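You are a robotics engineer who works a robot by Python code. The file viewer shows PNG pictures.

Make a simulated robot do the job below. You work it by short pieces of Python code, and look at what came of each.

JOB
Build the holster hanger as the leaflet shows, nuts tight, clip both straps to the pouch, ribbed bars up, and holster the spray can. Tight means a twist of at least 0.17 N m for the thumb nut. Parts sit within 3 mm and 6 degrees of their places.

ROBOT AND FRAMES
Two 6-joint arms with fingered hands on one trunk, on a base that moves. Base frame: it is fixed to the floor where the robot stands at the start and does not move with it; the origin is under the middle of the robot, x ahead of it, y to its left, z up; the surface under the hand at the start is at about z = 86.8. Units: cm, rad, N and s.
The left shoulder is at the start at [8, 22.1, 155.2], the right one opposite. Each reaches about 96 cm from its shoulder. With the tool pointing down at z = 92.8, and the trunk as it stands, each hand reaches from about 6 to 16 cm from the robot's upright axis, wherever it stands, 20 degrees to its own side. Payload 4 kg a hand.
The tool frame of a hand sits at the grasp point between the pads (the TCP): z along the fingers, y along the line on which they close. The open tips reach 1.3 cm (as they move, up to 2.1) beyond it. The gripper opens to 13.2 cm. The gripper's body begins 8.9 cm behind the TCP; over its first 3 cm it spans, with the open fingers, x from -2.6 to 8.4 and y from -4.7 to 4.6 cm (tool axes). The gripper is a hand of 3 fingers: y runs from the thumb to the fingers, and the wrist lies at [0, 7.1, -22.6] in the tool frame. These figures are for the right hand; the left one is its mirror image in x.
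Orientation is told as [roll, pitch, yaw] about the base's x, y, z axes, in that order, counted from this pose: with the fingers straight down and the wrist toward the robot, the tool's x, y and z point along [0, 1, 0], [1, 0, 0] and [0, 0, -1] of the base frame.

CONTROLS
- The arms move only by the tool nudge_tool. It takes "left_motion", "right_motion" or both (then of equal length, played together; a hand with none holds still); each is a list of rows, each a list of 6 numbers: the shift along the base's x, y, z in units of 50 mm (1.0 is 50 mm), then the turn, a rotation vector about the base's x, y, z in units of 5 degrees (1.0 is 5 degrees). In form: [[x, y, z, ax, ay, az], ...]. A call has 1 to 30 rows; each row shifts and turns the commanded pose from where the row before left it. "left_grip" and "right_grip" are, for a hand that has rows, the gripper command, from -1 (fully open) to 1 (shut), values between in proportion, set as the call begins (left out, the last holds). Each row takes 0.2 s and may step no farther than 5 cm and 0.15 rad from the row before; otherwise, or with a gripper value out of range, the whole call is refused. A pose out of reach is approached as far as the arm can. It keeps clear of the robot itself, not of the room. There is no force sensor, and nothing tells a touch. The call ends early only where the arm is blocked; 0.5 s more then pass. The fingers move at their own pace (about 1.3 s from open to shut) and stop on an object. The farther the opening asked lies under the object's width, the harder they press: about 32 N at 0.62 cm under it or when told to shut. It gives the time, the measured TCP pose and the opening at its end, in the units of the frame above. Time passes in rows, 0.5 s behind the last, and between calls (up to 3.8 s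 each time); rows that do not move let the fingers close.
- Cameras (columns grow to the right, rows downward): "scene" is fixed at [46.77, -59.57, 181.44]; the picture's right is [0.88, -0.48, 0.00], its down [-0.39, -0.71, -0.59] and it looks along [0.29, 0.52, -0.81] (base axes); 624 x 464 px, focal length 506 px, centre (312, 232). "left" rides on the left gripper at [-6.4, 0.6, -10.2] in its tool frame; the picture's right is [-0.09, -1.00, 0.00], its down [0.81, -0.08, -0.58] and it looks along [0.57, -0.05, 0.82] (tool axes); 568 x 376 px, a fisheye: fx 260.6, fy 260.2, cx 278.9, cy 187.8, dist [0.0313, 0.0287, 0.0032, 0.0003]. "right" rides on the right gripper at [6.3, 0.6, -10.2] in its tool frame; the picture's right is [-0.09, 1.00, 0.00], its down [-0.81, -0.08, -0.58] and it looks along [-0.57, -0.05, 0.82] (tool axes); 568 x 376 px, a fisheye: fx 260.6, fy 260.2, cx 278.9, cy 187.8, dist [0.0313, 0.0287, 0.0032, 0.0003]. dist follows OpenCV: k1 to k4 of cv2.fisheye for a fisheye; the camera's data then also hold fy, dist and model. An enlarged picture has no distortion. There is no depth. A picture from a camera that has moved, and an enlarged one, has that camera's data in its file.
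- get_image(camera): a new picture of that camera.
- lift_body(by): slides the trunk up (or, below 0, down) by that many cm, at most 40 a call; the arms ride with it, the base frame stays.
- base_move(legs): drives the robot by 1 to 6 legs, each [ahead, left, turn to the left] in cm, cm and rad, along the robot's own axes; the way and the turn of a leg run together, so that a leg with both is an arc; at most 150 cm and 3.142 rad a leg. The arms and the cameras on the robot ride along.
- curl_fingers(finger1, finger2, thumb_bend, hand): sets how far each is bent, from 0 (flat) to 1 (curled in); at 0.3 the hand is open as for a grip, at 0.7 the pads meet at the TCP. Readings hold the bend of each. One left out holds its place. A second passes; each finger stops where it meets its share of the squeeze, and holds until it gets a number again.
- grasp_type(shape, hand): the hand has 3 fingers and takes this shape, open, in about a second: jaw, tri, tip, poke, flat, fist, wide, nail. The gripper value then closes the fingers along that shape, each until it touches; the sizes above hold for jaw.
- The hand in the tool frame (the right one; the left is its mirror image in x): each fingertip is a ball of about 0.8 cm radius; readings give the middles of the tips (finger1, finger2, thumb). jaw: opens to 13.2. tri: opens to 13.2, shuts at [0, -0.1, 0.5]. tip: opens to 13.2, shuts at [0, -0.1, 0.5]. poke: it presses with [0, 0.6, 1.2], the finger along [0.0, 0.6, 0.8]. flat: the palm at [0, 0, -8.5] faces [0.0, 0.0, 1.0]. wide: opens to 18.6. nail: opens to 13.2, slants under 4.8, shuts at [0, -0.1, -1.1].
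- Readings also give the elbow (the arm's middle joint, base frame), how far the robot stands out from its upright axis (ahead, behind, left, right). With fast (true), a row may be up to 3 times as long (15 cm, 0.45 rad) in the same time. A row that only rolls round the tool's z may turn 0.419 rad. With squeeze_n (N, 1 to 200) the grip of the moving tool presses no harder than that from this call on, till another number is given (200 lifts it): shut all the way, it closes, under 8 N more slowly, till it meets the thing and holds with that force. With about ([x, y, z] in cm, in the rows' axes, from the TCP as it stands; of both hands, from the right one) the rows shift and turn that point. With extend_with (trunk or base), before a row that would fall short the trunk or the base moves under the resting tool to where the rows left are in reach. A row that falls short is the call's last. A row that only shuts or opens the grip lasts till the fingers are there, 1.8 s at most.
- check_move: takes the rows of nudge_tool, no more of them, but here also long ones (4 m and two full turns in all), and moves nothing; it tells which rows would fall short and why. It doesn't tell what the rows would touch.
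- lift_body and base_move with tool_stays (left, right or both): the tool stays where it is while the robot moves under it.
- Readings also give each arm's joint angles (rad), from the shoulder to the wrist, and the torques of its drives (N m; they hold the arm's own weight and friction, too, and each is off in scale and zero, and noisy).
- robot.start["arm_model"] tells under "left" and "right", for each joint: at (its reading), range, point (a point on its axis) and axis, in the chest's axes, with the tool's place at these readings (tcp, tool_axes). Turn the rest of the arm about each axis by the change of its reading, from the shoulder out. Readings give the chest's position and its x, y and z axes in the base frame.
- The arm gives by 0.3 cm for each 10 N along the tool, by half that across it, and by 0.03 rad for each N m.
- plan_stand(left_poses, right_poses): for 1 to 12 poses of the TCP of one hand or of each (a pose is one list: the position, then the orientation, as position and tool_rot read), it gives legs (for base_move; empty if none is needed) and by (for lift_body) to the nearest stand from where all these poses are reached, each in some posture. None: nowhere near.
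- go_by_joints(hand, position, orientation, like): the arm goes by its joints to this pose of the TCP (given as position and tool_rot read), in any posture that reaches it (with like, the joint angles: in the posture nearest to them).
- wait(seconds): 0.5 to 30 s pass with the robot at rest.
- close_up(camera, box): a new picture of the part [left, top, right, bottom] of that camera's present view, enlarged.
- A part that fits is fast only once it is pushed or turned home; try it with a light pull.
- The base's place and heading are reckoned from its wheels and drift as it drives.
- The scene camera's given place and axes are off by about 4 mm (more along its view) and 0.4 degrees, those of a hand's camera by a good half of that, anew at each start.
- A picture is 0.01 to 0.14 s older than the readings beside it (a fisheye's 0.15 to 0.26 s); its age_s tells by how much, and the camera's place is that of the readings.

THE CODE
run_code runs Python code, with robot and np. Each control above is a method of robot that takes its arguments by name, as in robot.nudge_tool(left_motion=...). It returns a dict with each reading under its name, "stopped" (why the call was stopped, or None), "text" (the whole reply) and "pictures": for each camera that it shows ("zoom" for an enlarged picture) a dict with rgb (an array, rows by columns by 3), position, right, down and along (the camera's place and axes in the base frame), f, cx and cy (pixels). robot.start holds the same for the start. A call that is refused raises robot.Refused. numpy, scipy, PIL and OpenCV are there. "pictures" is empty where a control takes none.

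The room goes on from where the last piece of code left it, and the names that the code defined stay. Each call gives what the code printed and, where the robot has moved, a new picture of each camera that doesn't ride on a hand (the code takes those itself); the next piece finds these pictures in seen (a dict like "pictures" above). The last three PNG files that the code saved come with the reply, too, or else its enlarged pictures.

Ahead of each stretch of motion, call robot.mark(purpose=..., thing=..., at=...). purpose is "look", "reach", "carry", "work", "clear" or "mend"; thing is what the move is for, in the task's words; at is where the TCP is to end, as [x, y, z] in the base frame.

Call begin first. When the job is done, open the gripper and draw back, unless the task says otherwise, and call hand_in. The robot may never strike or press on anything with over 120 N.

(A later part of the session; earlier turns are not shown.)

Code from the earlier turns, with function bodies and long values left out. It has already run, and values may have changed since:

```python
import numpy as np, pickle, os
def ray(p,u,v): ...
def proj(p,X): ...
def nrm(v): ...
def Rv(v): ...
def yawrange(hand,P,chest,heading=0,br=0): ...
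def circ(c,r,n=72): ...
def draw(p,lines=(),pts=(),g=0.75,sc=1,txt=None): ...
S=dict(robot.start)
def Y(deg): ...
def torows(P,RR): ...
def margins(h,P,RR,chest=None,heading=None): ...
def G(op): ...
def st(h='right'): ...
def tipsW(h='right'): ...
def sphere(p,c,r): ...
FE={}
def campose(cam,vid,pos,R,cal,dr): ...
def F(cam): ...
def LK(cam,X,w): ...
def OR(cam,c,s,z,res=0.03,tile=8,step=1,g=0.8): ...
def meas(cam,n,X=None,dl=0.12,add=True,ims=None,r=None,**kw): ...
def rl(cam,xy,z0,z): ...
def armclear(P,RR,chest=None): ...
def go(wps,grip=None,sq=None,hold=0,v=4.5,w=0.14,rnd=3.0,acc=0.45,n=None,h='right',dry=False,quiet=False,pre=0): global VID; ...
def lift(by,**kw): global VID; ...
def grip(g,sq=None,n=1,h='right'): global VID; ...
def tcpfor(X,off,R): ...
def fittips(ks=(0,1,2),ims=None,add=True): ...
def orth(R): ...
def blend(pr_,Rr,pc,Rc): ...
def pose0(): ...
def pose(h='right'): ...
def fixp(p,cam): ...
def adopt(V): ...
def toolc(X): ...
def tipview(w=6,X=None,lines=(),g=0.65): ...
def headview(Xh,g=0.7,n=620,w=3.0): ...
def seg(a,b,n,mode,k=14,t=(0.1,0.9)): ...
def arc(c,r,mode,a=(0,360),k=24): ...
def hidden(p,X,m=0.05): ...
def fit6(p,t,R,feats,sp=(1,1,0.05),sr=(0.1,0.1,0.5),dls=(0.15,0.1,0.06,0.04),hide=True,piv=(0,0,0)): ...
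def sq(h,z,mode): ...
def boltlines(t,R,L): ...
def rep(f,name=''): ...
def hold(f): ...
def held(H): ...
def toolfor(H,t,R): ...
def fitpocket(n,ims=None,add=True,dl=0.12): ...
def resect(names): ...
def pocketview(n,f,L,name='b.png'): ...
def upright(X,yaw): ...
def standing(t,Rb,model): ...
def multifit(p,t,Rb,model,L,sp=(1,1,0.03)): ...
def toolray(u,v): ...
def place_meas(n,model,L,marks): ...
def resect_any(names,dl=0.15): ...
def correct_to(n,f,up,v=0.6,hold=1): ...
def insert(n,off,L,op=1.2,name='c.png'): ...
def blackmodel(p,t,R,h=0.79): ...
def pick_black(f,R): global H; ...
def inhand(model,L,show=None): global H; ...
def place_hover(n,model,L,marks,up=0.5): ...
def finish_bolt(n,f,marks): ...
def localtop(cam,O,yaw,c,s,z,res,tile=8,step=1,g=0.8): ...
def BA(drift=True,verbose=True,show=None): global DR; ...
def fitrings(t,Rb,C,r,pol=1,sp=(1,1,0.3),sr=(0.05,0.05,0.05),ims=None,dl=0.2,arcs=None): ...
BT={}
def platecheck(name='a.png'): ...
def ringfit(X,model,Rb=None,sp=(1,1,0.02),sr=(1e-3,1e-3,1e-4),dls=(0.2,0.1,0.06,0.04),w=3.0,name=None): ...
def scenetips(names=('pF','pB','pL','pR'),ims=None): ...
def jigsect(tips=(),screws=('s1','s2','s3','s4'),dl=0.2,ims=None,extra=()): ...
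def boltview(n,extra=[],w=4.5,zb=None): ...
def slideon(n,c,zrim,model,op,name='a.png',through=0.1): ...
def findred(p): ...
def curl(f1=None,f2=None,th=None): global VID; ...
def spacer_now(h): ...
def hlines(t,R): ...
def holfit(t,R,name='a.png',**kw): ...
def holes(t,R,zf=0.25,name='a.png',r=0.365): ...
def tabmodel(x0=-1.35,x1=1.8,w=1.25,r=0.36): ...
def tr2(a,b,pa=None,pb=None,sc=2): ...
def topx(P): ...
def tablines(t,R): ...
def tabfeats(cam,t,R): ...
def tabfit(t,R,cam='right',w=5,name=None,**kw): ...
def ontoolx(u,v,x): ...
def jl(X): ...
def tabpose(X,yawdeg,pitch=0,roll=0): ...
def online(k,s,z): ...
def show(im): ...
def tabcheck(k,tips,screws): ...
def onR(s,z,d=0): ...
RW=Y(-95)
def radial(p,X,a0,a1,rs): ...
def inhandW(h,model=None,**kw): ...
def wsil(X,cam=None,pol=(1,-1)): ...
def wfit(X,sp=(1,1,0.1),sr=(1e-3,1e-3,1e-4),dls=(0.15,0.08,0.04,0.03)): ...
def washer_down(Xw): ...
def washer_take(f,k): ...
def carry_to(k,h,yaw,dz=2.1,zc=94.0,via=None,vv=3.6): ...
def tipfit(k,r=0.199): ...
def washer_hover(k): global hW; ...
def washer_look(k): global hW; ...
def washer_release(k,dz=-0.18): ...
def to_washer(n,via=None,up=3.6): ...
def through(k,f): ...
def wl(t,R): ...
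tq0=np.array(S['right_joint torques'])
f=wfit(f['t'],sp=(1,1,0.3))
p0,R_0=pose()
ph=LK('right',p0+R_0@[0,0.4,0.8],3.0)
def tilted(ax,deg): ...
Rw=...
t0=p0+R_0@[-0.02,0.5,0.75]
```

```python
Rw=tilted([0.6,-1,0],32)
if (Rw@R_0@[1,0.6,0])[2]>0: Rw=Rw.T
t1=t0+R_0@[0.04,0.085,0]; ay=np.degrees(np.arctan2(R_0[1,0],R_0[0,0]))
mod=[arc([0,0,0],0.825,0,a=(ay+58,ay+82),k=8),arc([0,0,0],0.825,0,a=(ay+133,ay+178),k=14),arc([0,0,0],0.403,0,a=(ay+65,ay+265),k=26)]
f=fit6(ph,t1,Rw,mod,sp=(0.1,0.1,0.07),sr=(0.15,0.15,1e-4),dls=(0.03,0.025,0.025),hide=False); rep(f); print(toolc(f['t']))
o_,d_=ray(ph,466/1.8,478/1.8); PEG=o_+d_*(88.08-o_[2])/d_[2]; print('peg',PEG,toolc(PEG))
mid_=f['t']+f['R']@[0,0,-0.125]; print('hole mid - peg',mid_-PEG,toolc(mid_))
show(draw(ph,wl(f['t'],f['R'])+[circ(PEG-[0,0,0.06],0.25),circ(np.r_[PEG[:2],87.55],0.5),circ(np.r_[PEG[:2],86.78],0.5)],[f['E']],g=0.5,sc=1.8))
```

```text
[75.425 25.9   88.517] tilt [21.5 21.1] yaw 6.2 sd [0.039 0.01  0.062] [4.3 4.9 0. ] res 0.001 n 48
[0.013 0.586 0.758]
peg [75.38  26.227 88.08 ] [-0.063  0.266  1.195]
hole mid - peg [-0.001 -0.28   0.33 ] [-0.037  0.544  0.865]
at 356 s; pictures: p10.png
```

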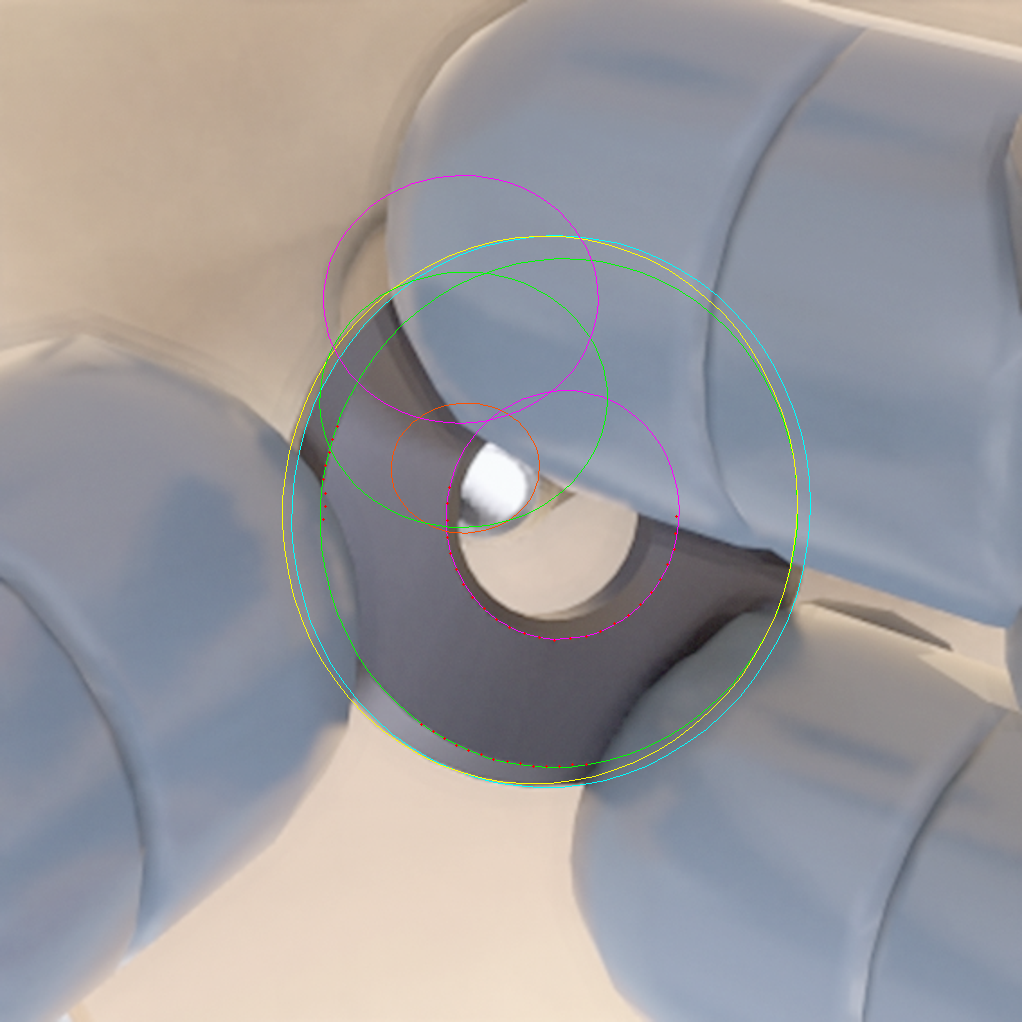

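```python
robot.mark(purpose='mend',thing='washer',at=[75.5,26.7,88.8])
a=pose()[0]+[0.02,0.23,0.0]
go([(a,pose()[1]),(a+[0,0,-0.5],pose()[1])],v=[0.15,0.25],rnd=0.03,hold=1); i0=tipview(5,X=PEG)
p1,R1=pose(); g=fit6(LK('right',p1+R1@[0,0.5,0.76],3.0),p1+R1@[0.013,0.586,0.758],f['R'],mod,sp=(0.1,0.1,0.07),sr=(0.15,0.15,1e-4),dls=(0.03,0.025,0.025),hide=False); rep(g)
show(draw(LK('right',p1+R1@[0,0.5,0.76],3.0),wl(g['t'],g['R']),g=0.5,sc=1.5))
```

```text
rows 7 margin 0.77 can 8.0 every row is in reach
t=357.3 at [75.525 26.802 88.85 ] err [0.039 0.088 0.075] rot err [-0.1  -0.05  0.01] yaw -95.4 open 0.86 chest z 155.54
 [75.468 26.216 88.091] tilt [26.8 21.8] yaw 8.7 sd [0.041 0.011 0.063] [3.5 4.5 0. ] res 0.004 n 48
at 357 s; pictures: scene, p11.png
```

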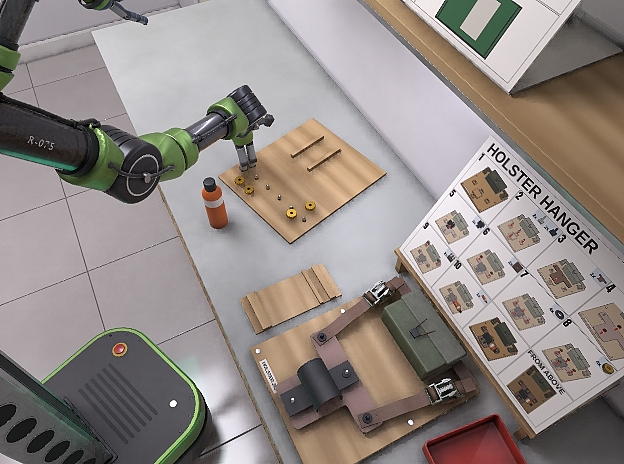

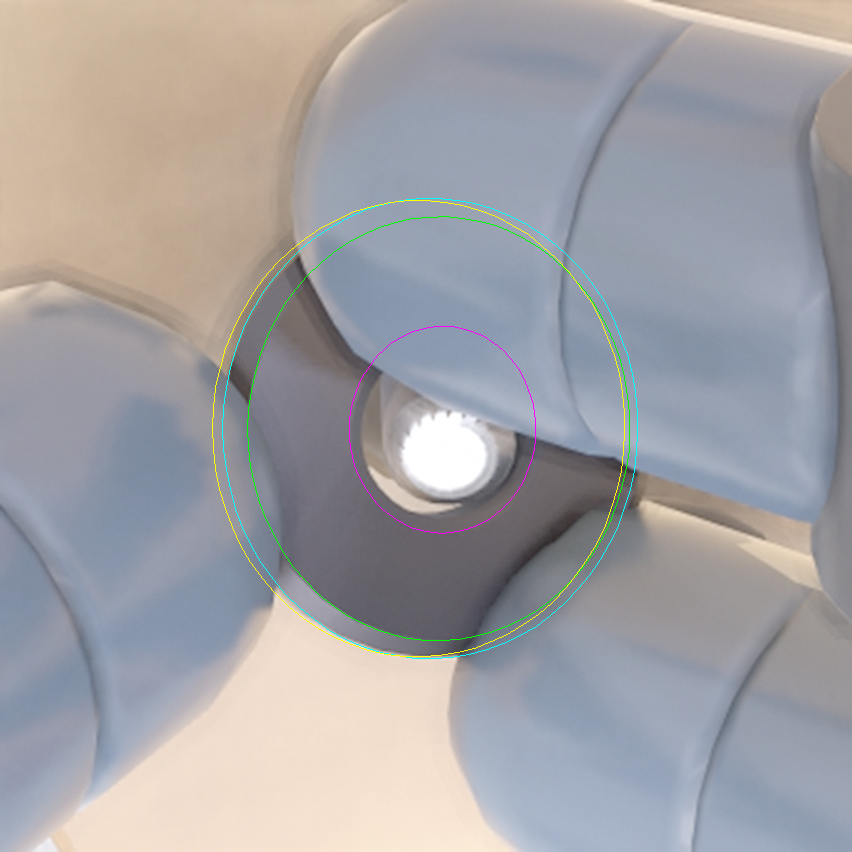

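```python
grip(G(2.4),sq=200,n=3)
f=wfit(np.r_[75.45,26.28,87.77],sp=(1,1,0.2),sr=(0.05,0.05,1e-4),dls=(0.25,0.15,0.08,0.04,0.03)); rep(f); print(toolc(f['t']))
def pegfit(t):
    X=t+[0,0,0.25]; p=LK('right',t,2.4); R_0=pose()[1]; ay=np.degrees(np.arctan2(R_0[1,0],R_0[0,0]))
    g=fit6(p,X,np.eye(3),[arc([0,0,0],0.25,0,a=(ay+70,ay+290),k=30)],sp=(0.15,0.15,1e-3),sr=(1e-4,1e-4,1e-4),dls=(0.08,0.05,0.03),hide=False)
    g['im']=draw(p,[circ(g['t'],0.25),circ(t,0.403)],[g['E']],g=0.55); return g
g=pegfit(f['t']); print('peg',toolc(g['t']),'peg-hole',(g['t']-f['t'])@pose()[1],g['res'])
show([f['im'],g['im']])
```

```text
t=358.6 [75.479 26.746 88.719] rpy [  0.17   0.   -95.4 ] open 2.38 tips [[1.19, 2.0, 0.52], [-1.21, 2.07, 0.45], [-0.09, -2.13, 0.38]] bend [0.63, 0.63, 0.63] chest [14.77, 11.12, 155.54]
 [75.245 26.247 87.75 ] tilt [-0.1 -0.2] yaw 0.0 sd [0.047 0.007 0.083] [1.6 1.6 0. ] res 0.002 n 80
[-0.188  0.519  0.969]
peg [-0.18   0.564  0.719] peg-hole [ 0.008  0.045 -0.25 ] 0.0045983107233843875
at 359 s; pictures: scene, p0.png
```

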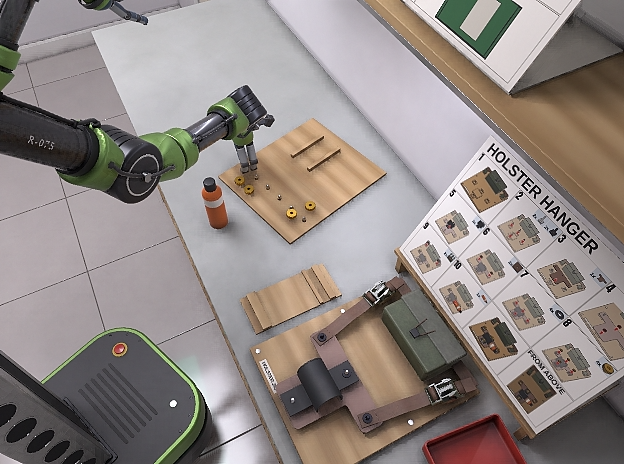

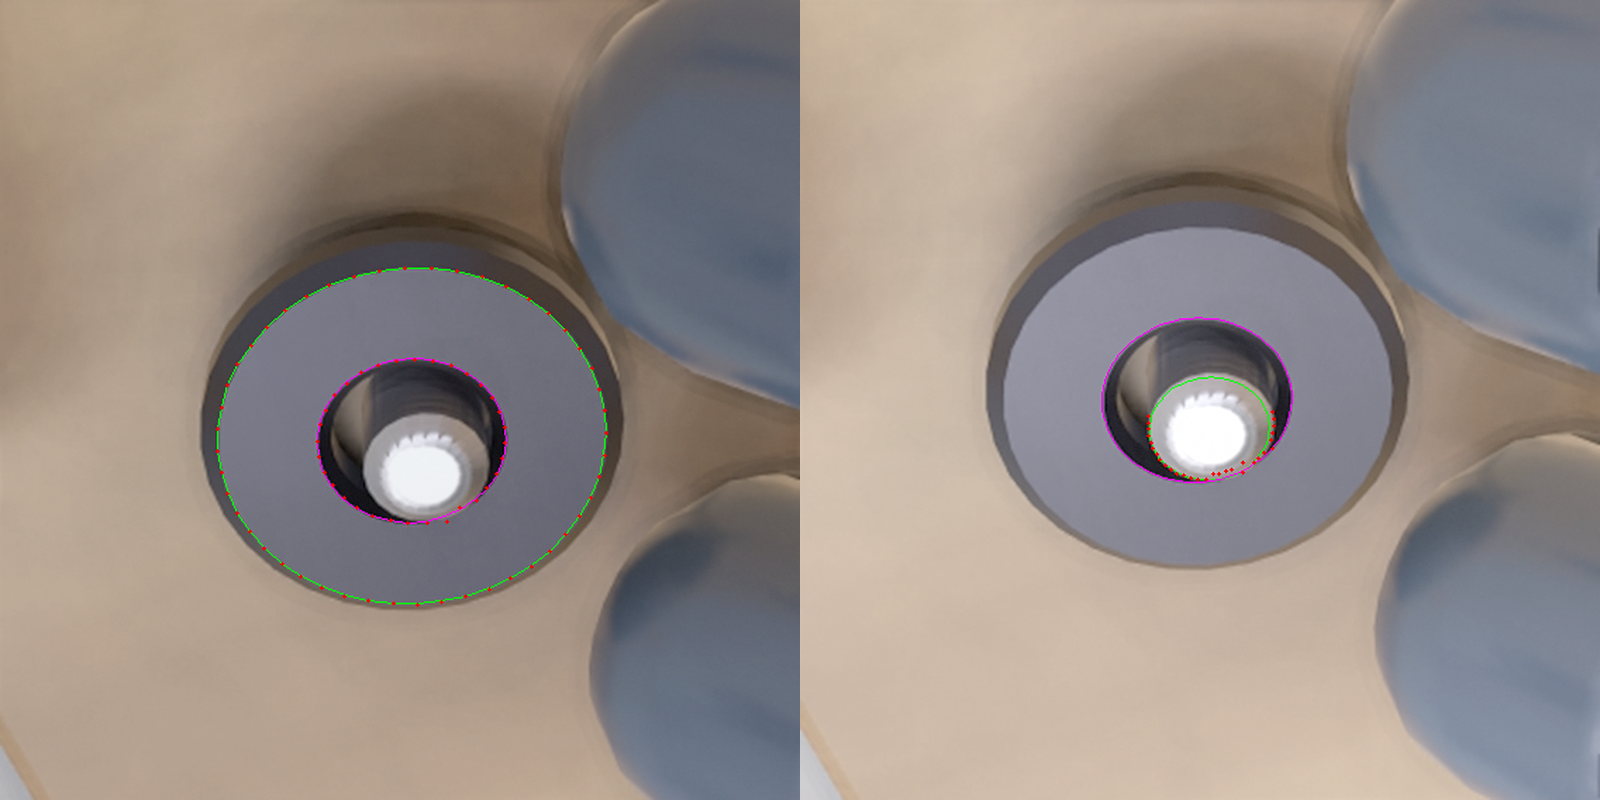

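```python
p0,R_0=pose(); a=p0+R_0@[-0.18,0.28,0.0]
go([(a,R_0),(a+[0,0,-0.5],R_0)],v=[0.2,0.3],rnd=0.1,hold=1)
f=wfit(f['t'],sp=(1,1,0.3),dls=(0.25,0.15,0.08,0.04,0.03)); g=pegfit(f['t']); print('washer',toolc(f['t']),'peg',toolc(g['t'])); i0=g['im']
grip(G(0.62),sq=5,n=5)
f=wfit(f['t'],sp=(1,1,0.1),sr=(0.05,0.05,1e-4)); g=pegfit(f['t']); print('washer',toolc(f['t']),'peg',toolc(g['t']),'peg-hole',(g['t']-f['t'])@pose()[1],g['res'])
show([i0,g['im'],tipview(5)])
```

```text
rows 6 margin 0.76 can 7.5 every row is in reach
t=360.1 at [75.401 26.425 88.277] err [ 0.127 -0.059  0.059] rot err [-0.02 -0.06 -0.07] yaw -95.4 open 2.38 chest z 155.54
washer [0.039 0.28  0.575] peg [0.045 0.328 0.325]
t=361.8 [75.421 26.406 88.298] rpy [  0.17   0.   -95.4 ] open 1.11 tips [[1.22, 1.24, 0.5], [-1.2, 1.3, 0.49], [0.01, -1.25, 0.29]] bend [0.68, 0.67, 0.67] chest [14.76, 11.1, 155.54]
washer [-0.122  0.237  0.578] peg [-0.115  0.312  0.328] peg-hole [ 0.006  0.075 -0.25 ] 0.00694040204227493
at 362 s; pictures: scene, p1.png
```

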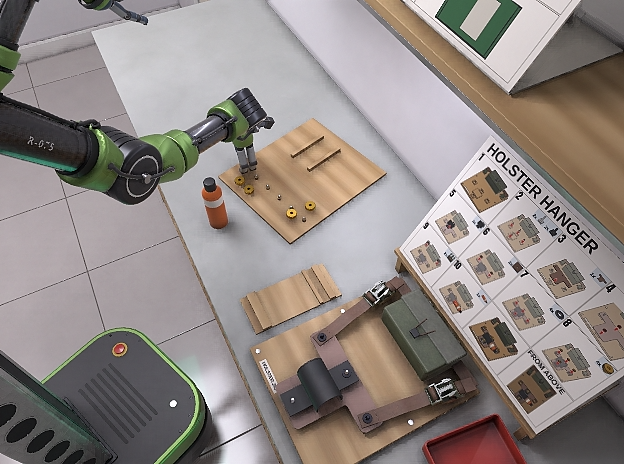

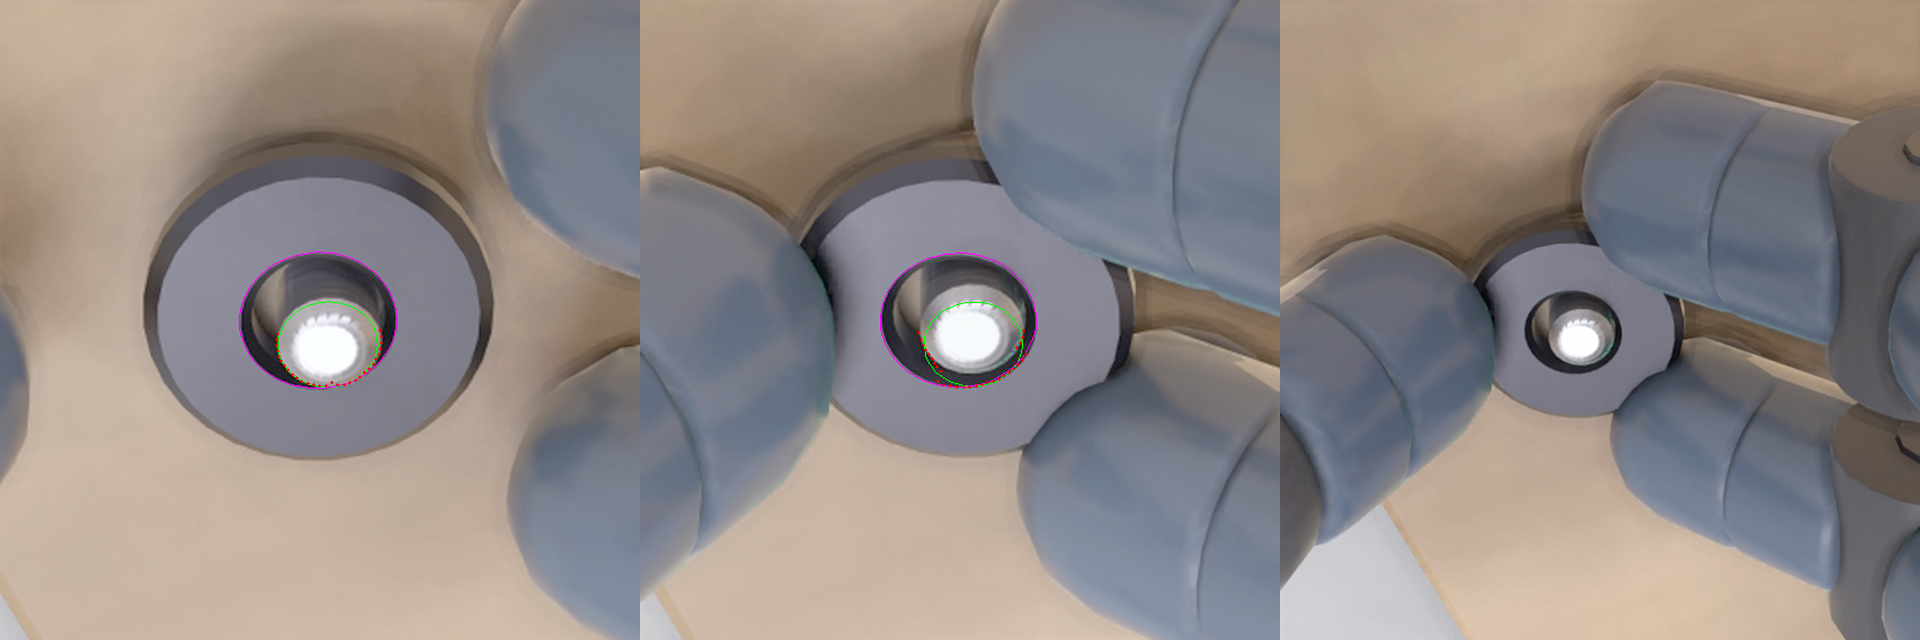

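```python
grip(G(1.9),sq=200,n=2)
p0,R_0=pose(); Rt_=Rv(R_0[:,0]*np.radians(2.0))@R_0
if (Rt_@[0,-1.3,0])[2]>(R_0@[0,-1.3,0])[2]: Rt_=Rv(R_0[:,0]*np.radians(-2.0))@R_0
a=p0+R_0@[-0.06,0.08,0.0]+[0,0,-0.2]; tq0=np.array(S['right_joint torques'])
go([(a,Rt_)],v=0.15,w=0.02,hold=1); print(np.array(S['right_joint torques'])-tq0)
f=wfit(f['t'],sp=(1,1,0.3),dls=(0.25,0.15,0.08,0.04,0.03)); g=pegfit(f['t']); print('washer',toolc(f['t']),'peg',toolc(g['t'])); i0=g['im']
grip(G(0.7),sq=4,n=5)
f=wfit(f['t'],sp=(1,1,0.1),sr=(0.05,0.05,1e-4)); g=pegfit(f['t']); print('washer',toolc(f['t']),'peg',toolc(g['t']),'peg-hole',(g['t']-f['t'])@pose()[1],g['res'])
show([i0,g['im'],tipview(5)])
```

```text
t=363.0 [75.36  26.435 88.258] rpy [  0.17   0.   -95.4 ] open 1.85 tips [[1.23, 1.72, 0.56], [-1.24, 1.66, 0.52], [-0.02, -1.81, 0.39]] bend [0.65, 0.65, 0.64] chest [14.76, 11.11, 155.54]
rows 5 margin 0.73 can 7.6 every row is in reach
t=364.5 at [75.381 26.511 88.34 ] err [0.088 0.15  0.282] rot err [ 0.23 -0.06  0.1 ] yaw -95.3 open 1.92 chest z 155.57
[ 1.95 -1.57 -0.28 -1.53 -0.48 -0.14 -0.01]
washer [-0.024  0.28   0.561] peg [0.042 0.346 0.313]
t=366.5 [75.292 26.535 88.183] rpy [  0.17  -1.95 -95.34] open 1.33 tips [[1.22, 1.29, 0.55], [-1.17, 1.36, 0.47], [-0.06, -1.38, 0.3]] bend [0.67, 0.67, 0.66] chest [14.64, 11.18, 155.51]
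washer [-0.021  0.231  0.428] peg [-0.     0.201  0.177] peg-hole [ 0.021 -0.03  -0.251] 0.006576353305811144
at 367 s; pictures: scene, p2.png
```

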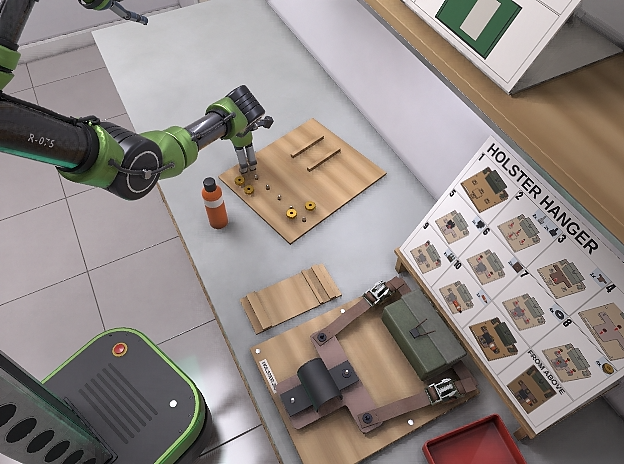

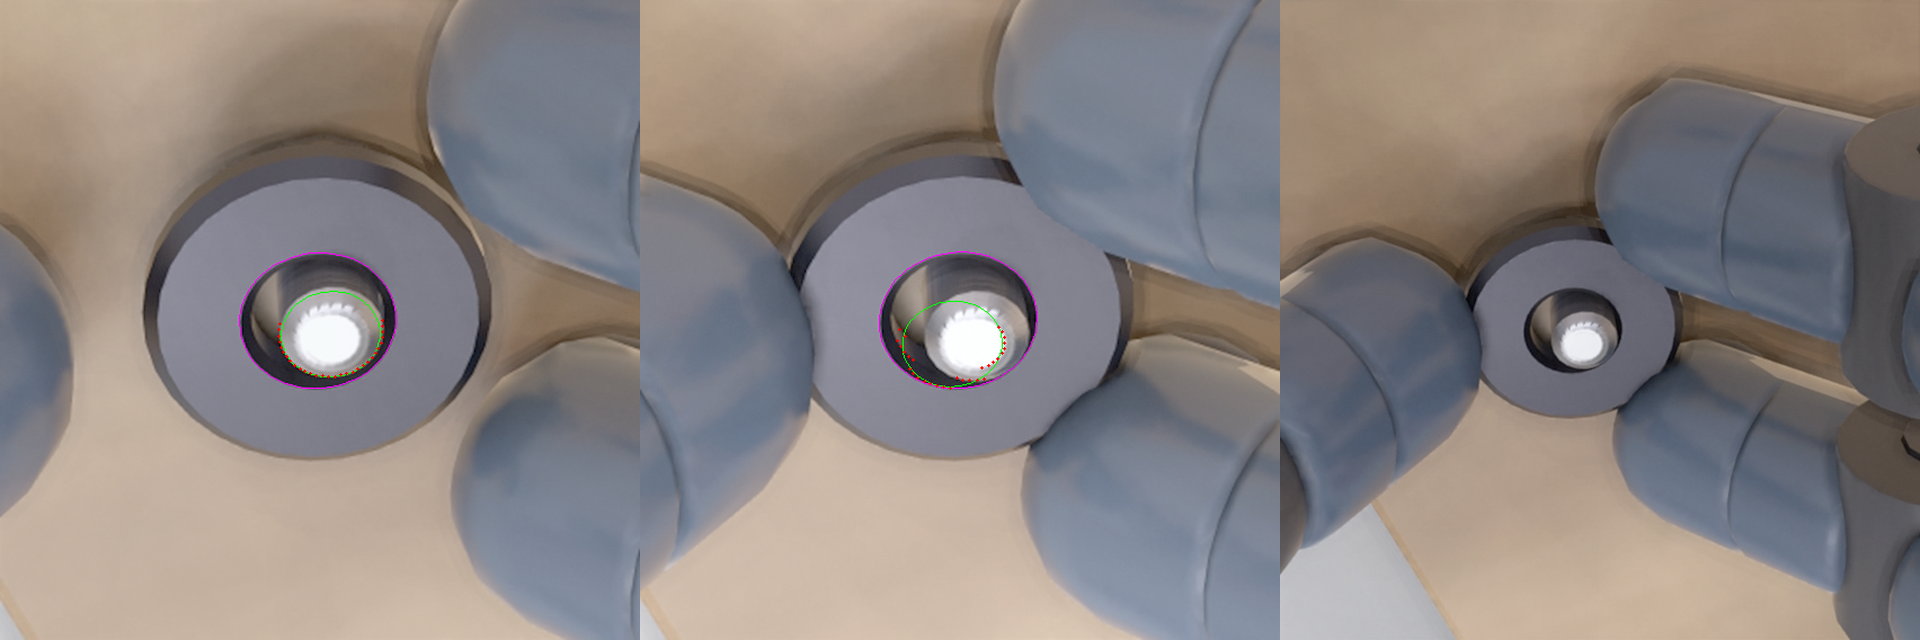

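```python
h0=toolc(f['t']); p0,R_0=pose()
robot.mark(purpose='carry',thing='washer',at=np.r_[BT['pF'][:2],91.0].round(1).tolist())
go([(p0+R_0@[0.03,0.08,0],R_0)],v=0.2); i0=tipview(4)
lift(1.5)
p1,R1=pose(); f=wfit(p1+R1@h0,sp=(1,1,0.1),sr=(0.1,0.1,1e-4)); rep(f); print('lifted',toolc(f['t']))
show([i0,tipview(4),f['im']])
```

```text
rows 2 margin 0.73 can 7.9 every row is in reach
t=367.0 at [75.292 26.535 88.183] err [-0.022  0.082 -0.003] rot err [ 0. -0.  0.] yaw -95.4 open 1.33 chest z 155.51
t=367.9 [75.262 26.408 89.527] rpy [  0.17  -2.06 -95.34] open 1.31 tips [[1.22, 1.29, 0.55], [-1.17, 1.36, 0.47], [-0.03, -1.28, 0.31]] bend [0.67, 0.67, 0.66] chest [14.72, 11.04, 157.11]
 [75.216 26.164 89.075] tilt [ 3.7 -0.3] yaw -0.0 sd [0.048 0.007 0.08 ] [2.  1.6 0. ] res 0.001 n 65
lifted [-0.024  0.231  0.46 ]
at 368 s; pictures: scene, p3.png
```

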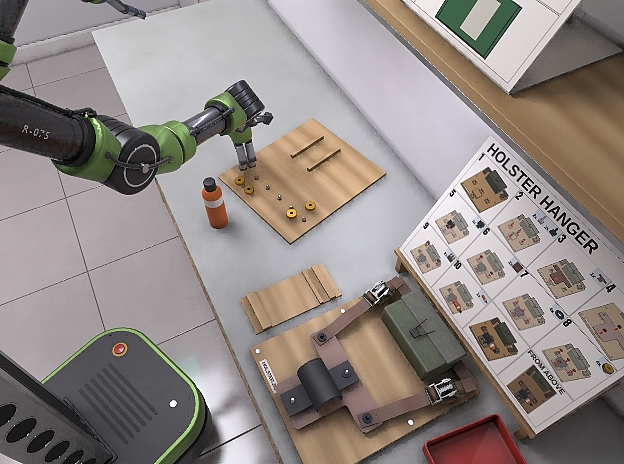

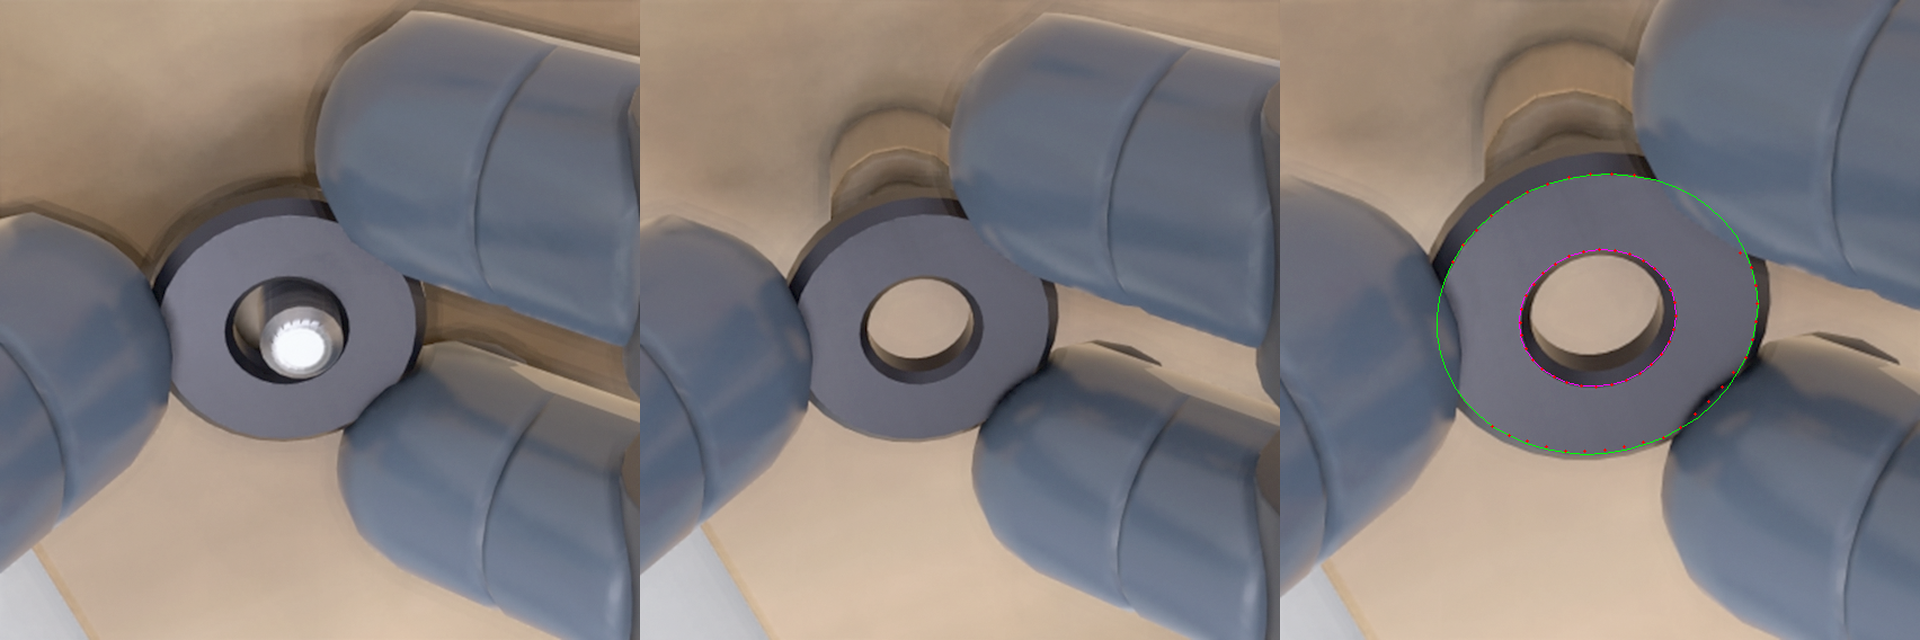

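```python
hW=toolc(f['t']); Rk=Y(-98); a=tcpfor(BT['pF']+[0,0,1.3],hW,Rk); p0,R_0=pose()
wp=[(np.r_[75,22,92.5],R_0),(np.r_[72,2,93],Y(-103)),(np.r_[57.6,-20,94],Y(-106)),(np.r_[a[0],a[1]+1,94.0],Rk),(a+[0,0,0.6],Rk),(a,Rk)]
kw=dict(v=[2.5,3.8,3.8,3.5,1.2,0.6],rnd=[3,8,6,1.3,0.3],acc=0.35)
o=go(wp,dry=True,**kw); print(o[2].round(2))
if o[2].min()>0.01:
    go(wp,hold=1,**kw); st(); f=washer_hover('pF')
```

```text
rows 22 margin 0.0 can 4.1 every row is in reach
[0.72 0.77 0.87 0.91 0.84 0.8  0.75 0.71 0.66 0.61 0.56 0.5  0.43 0.37 0.3  0.23 0.16 0.09 0.03 0.   0.02 0.03 0.03]
at 368 s; pictures: scene
```

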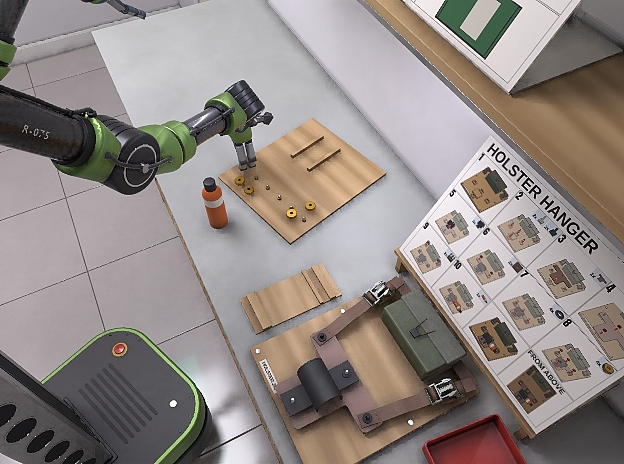

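```python
Rk=Y(-105); a=tcpfor(BT['pF']+[0,0,1.3],hW,Rk)
wp=[(np.r_[75,22,92.5],R_0),(np.r_[72.5,2,93],Y(-103)),(np.r_[57.6,-20,94],Y(-106)),(np.r_[a[0],a[1]+1,94.0],Rk),(a+[0,0,0.6],Rk),(a,Rk)]
go(wp,hold=1,**kw); st(); f=washer_hover('pF')
```

```text
rows 23 margin 0.06 can 4.3 every row is in reach
t=373.5 at [ 57.736 -32.305  92.614] err [0.072 0.033 0.036] rot err [ 0.05  0.13 -0.13] yaw -105.1 open 1.3 chest z 157.01
t=373.5 [ 57.736 -32.305  92.614] rpy [  -0.11    0.06 -105.08] open 1.3 tips [[1.22, 1.29, 0.55], [-1.17, 1.36, 0.47], [-0.03, -1.28, 0.31]] bend [0.67, 0.67, 0.66] chest [14.63, 10.89, 157.01]
   pL [0.013 0.037] res 0.005
   s1 [-0.012  0.041] res 0.007
   s4 [0.018 0.064] res 0.013
jigsect [-0.022 -0.024 -0.074] [-0.1  -0.1   0.27] res [0.026 0.041]
 [ 57.667 -32.554  92.087] tilt [ 5.9 -0.4] yaw -0.0 sd [0.027 0.014 0.048] [2.  1.4 0. ] res 0.006 n 50
[0.013 0.23  0.454] off [0.085 0.    1.269]
at 374 s; pictures: scene, p4.png
```

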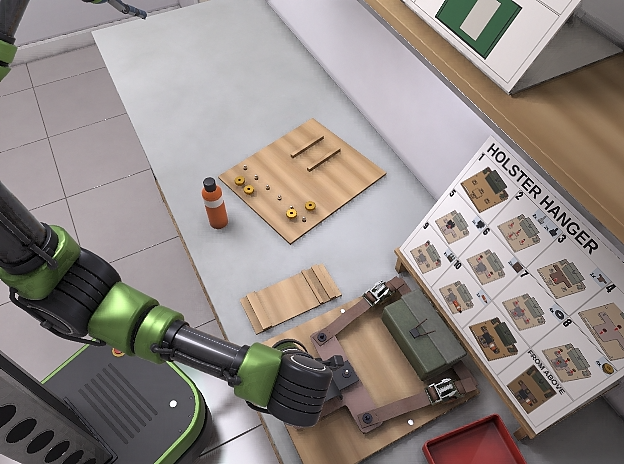

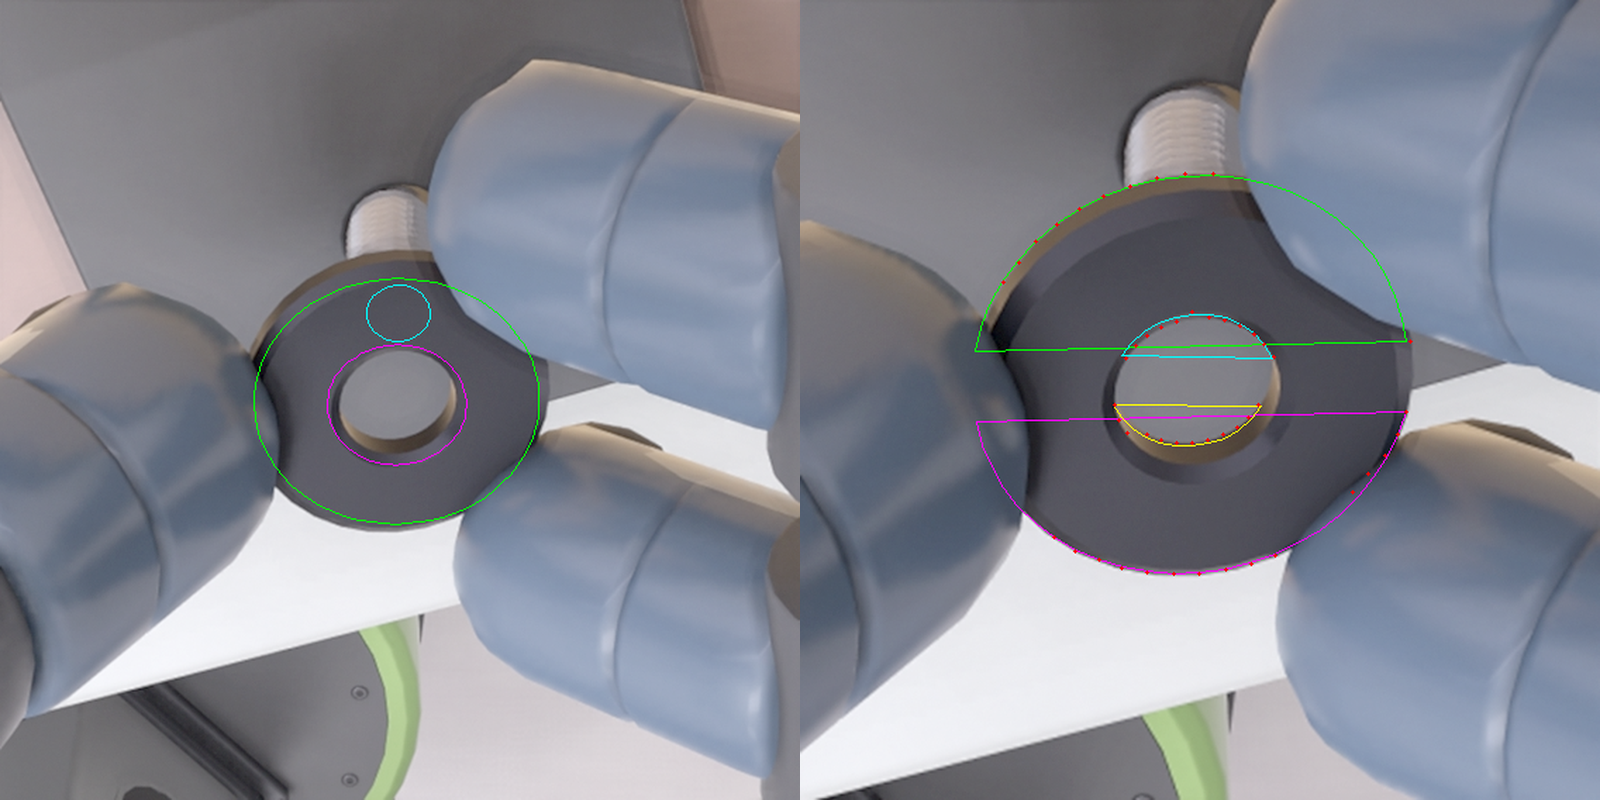

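```python
go([(pose()[0]+[-0.04,0.03,-0.85],pose()[1])],v=0.5,hold=1)
f=washer_look('pF')
```

```text
rows 5 margin 0.09 can 33.9 every row is in reach
t=374.7 at [ 57.666 -32.344  91.747] err [-0.007 -0.046  0.057] rot err [ 0.03  0.15 -0.32] yaw -105.2 open 1.3 chest z 157.01
   pL [0.006 0.018] res 0.001
   s1 [ 0.005 -0.022] res 0.006
   s4 [0.012 0.025] res 0.013
jigsect [-0.002  0.009  0.031] [ 0.05  0.06 -0.07] res [0.013 0.015]
[-0.003  0.24   0.455] res 0.0042 off [ 0.015 -0.011  0.505]
at 375 s; pictures: scene, p5.png
```

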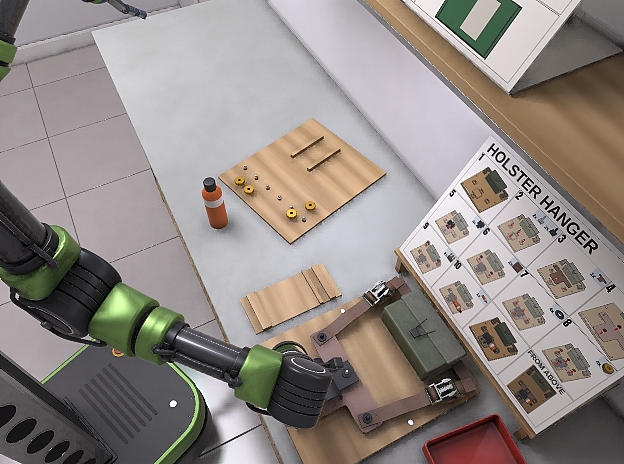

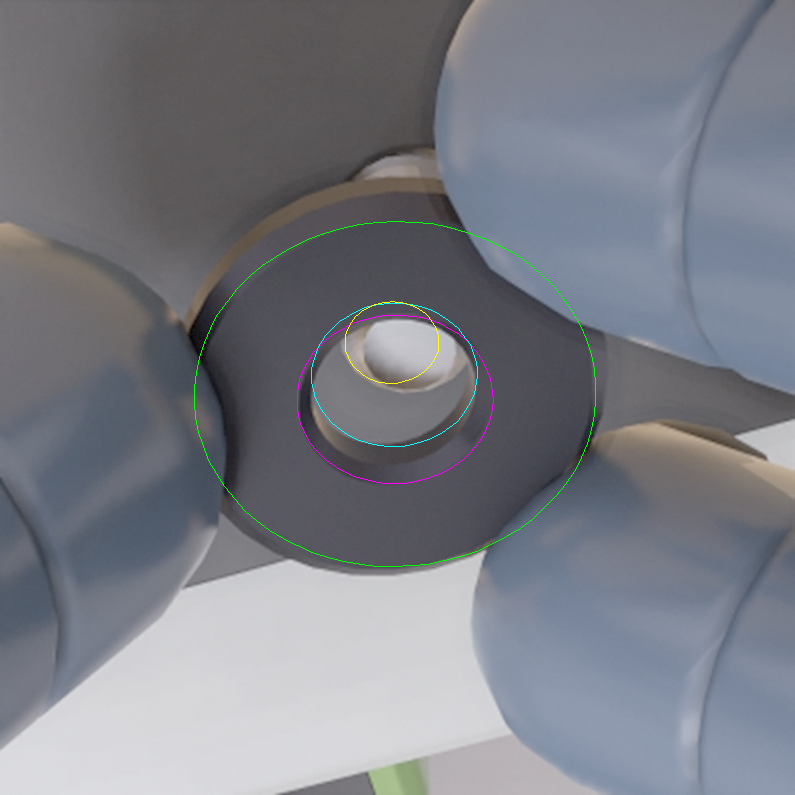

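```python
h_=hW.copy(); p0,R_0=pose(); a=p0+R_0@[0,0.06,0.08]
go([(a,R_0),(a+[0,0,-0.66],R_0)],v=[0.15,0.3],rnd=0.03,hold=1)
f=washer_look('pF')
if np.linalg.norm(hW-h_)<0.1 and through('pF',f):
    show(washer_release('pF',dz=0)); f=wfit(np.r_[BT['pF'][:2],89.85],sp=(0.1,0.1,0.2),sr=(0.05,0.05,1e-4)); rep(f)
```

```text
rows 6 margin 0.11 can 34.0 every row is in reach
t=375.9 at [ 57.643 -32.425  91.041] err [-0.006 -0.032  0.004] rot err [ 0.05 -0.13  0.07] yaw -105.2 open 1.3 chest z 157.01
   pL [0.011 0.018] res 0.002
   s1 [ 0.001 -0.022] res 0.005
   s4 [0.001 0.03 ] res 0.013
jigsect [-0.044  0.056 -0.003] [ 0.04  0.07 -0.05] res [0.014 0.015]
[0.047 0.223 0.449] res 0.0043 off [ 0.002 -0.041 -0.228]
tip vs hole [-0.073 -0.032  0.228] res 0.0008
t=377.0 [ 57.64  -32.334  90.959] rpy [   0.06   -0.06 -105.14] open 2.44 tips [[1.19, 1.94, 0.51], [-1.19, 1.9, 0.53], [0.01, -1.93, 0.36]] bend [0.63, 0.64, 0.63] chest [14.63, 10.91, 157.01]
 [ 57.585 -32.589  90.004] tilt [ 1.1 -0.5] yaw -0.0 sd [0.048 0.021 0.096] [1.6 1.4 0. ] res 0.003 n 72
at 377 s; pictures: scene, p6.png, p7.png
```

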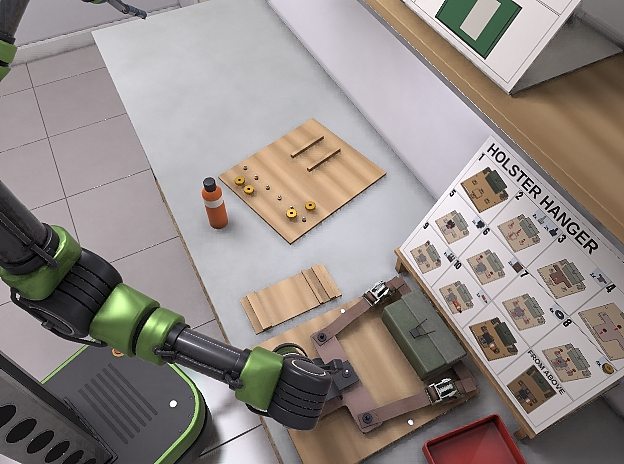

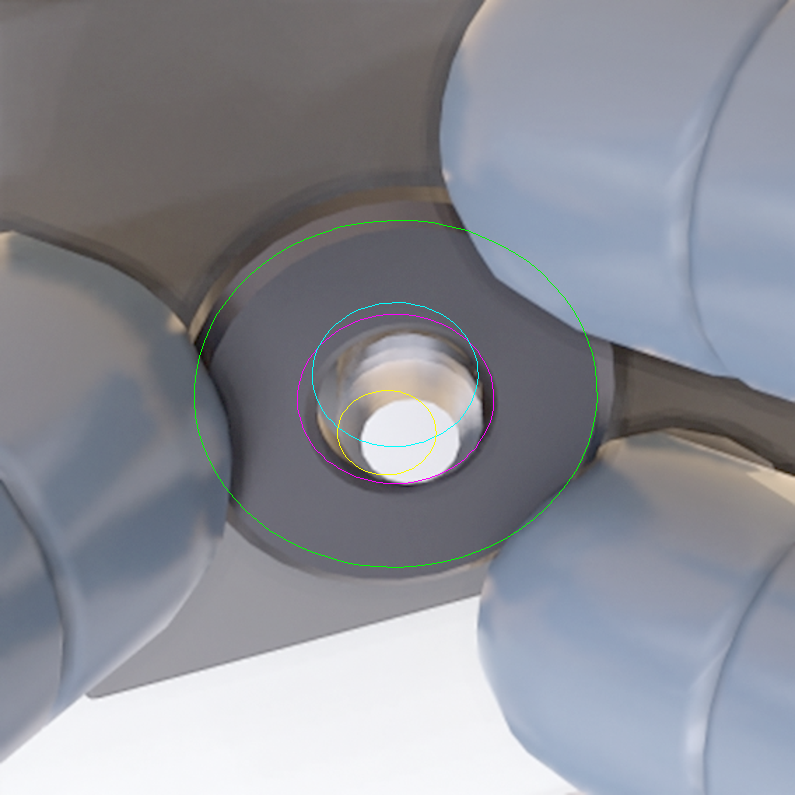

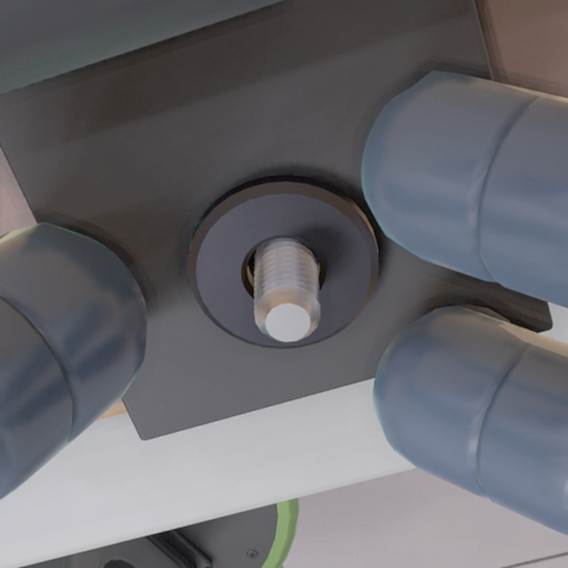

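```python
for cz in(158.5,156,153,150):
    ch=np.array(S['chest position']); ch[2]=cz
    for k,z in(('pL',91.2),('pR',91.2),('pB',91.9),('pF',91.9)): print(cz,k,yawrange('right',np.r_[BT[k][:2],z],ch,0.344))
lift(1.5)
NOFF=np.array([0,0.2,0.0]); RNUT=Y(-125); Xn=FE['n4'].copy(); a=tcpfor(Xn,NOFF,RNUT)
robot.mark(purpose='reach',thing='thumb nut',at=a.round(1).tolist())
p0,R_0=pose()
wp=[(p0+[0,0.5,2.2],R_0),(np.r_[59,-22,94.8],Y(-110)),(np.r_[a[0]-1,a[1]-1,92.8],RNUT),(a+[0,0,2.2],RNUT)]
go(wp,rnd=[1,6,2],v=[2,4.6,4.6,1.2],hold=1,grip=G(3.4),sq=200); st()
show([tipview(7,X=Xn),draw(LK('right',Xn,3.4),g=0.7)])
```

```text
158.5 pL ######|###xxx|x#####|#######
158.5 pR ######|......|.#####|###x###
158.5 pB ######|######|######|####x##
158.5 pF ######|#xxxxx|x#####|###x###
156 pL ######|##xxxx|xx####|#######
156 pR ######|##....|######|###x###
156 pB ######|##xxxx|x#####|####x##
156 pF ######|xxxxxx|x#####|###x###
153 pL ######|#xxxxx|xxx###|#######
153 pR ######|###xx#|######|###x###
153 pB ######|#xxxxx|xx####|####x##
153 pF #####x|xxxxxx|xx####|###x###
150 pL ######|xxxxxx|xxx###|#######
150 pR ######|xxxxxx|x#####|###x###
150 pB ######|xxxxxx|xxx###|####x##
150 pF #####x|xxxxxx|xxx###|###x###
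t=377.9 [ 57.695 -32.337  92.452] rpy [   0.      0.06 -105.14] open 2.36 tips [[1.22, 2.03, 0.5], [-1.19, 1.9, 0.53], [-0.05, -2.08, 0.43]] bend [0.63, 0.63, 0.63] chest [14.56, 11.07, 158.56]
rows 16 margin 0.09 can 13.6 every row is in reach
t=381.8 at [83.525  6.853 90.42 ] err [ 0.05  -0.063 -0.117] rot err [0.25 0.22 0.48] yaw -124.5 open 3.41 chest z 158.51
t=381.8 [83.525  6.853 90.42 ] rpy [  -0.29    0.11 -124.56] open 3.41 tips [[1.25, 2.45, 0.52], [-1.19, 2.47, 0.48], [-0.03, -2.52, 0.45]] bend [0.6, 0.6, 0.6] chest [14.7, 11.12, 158.51]
at 382 s; pictures: scene, p8.png
```

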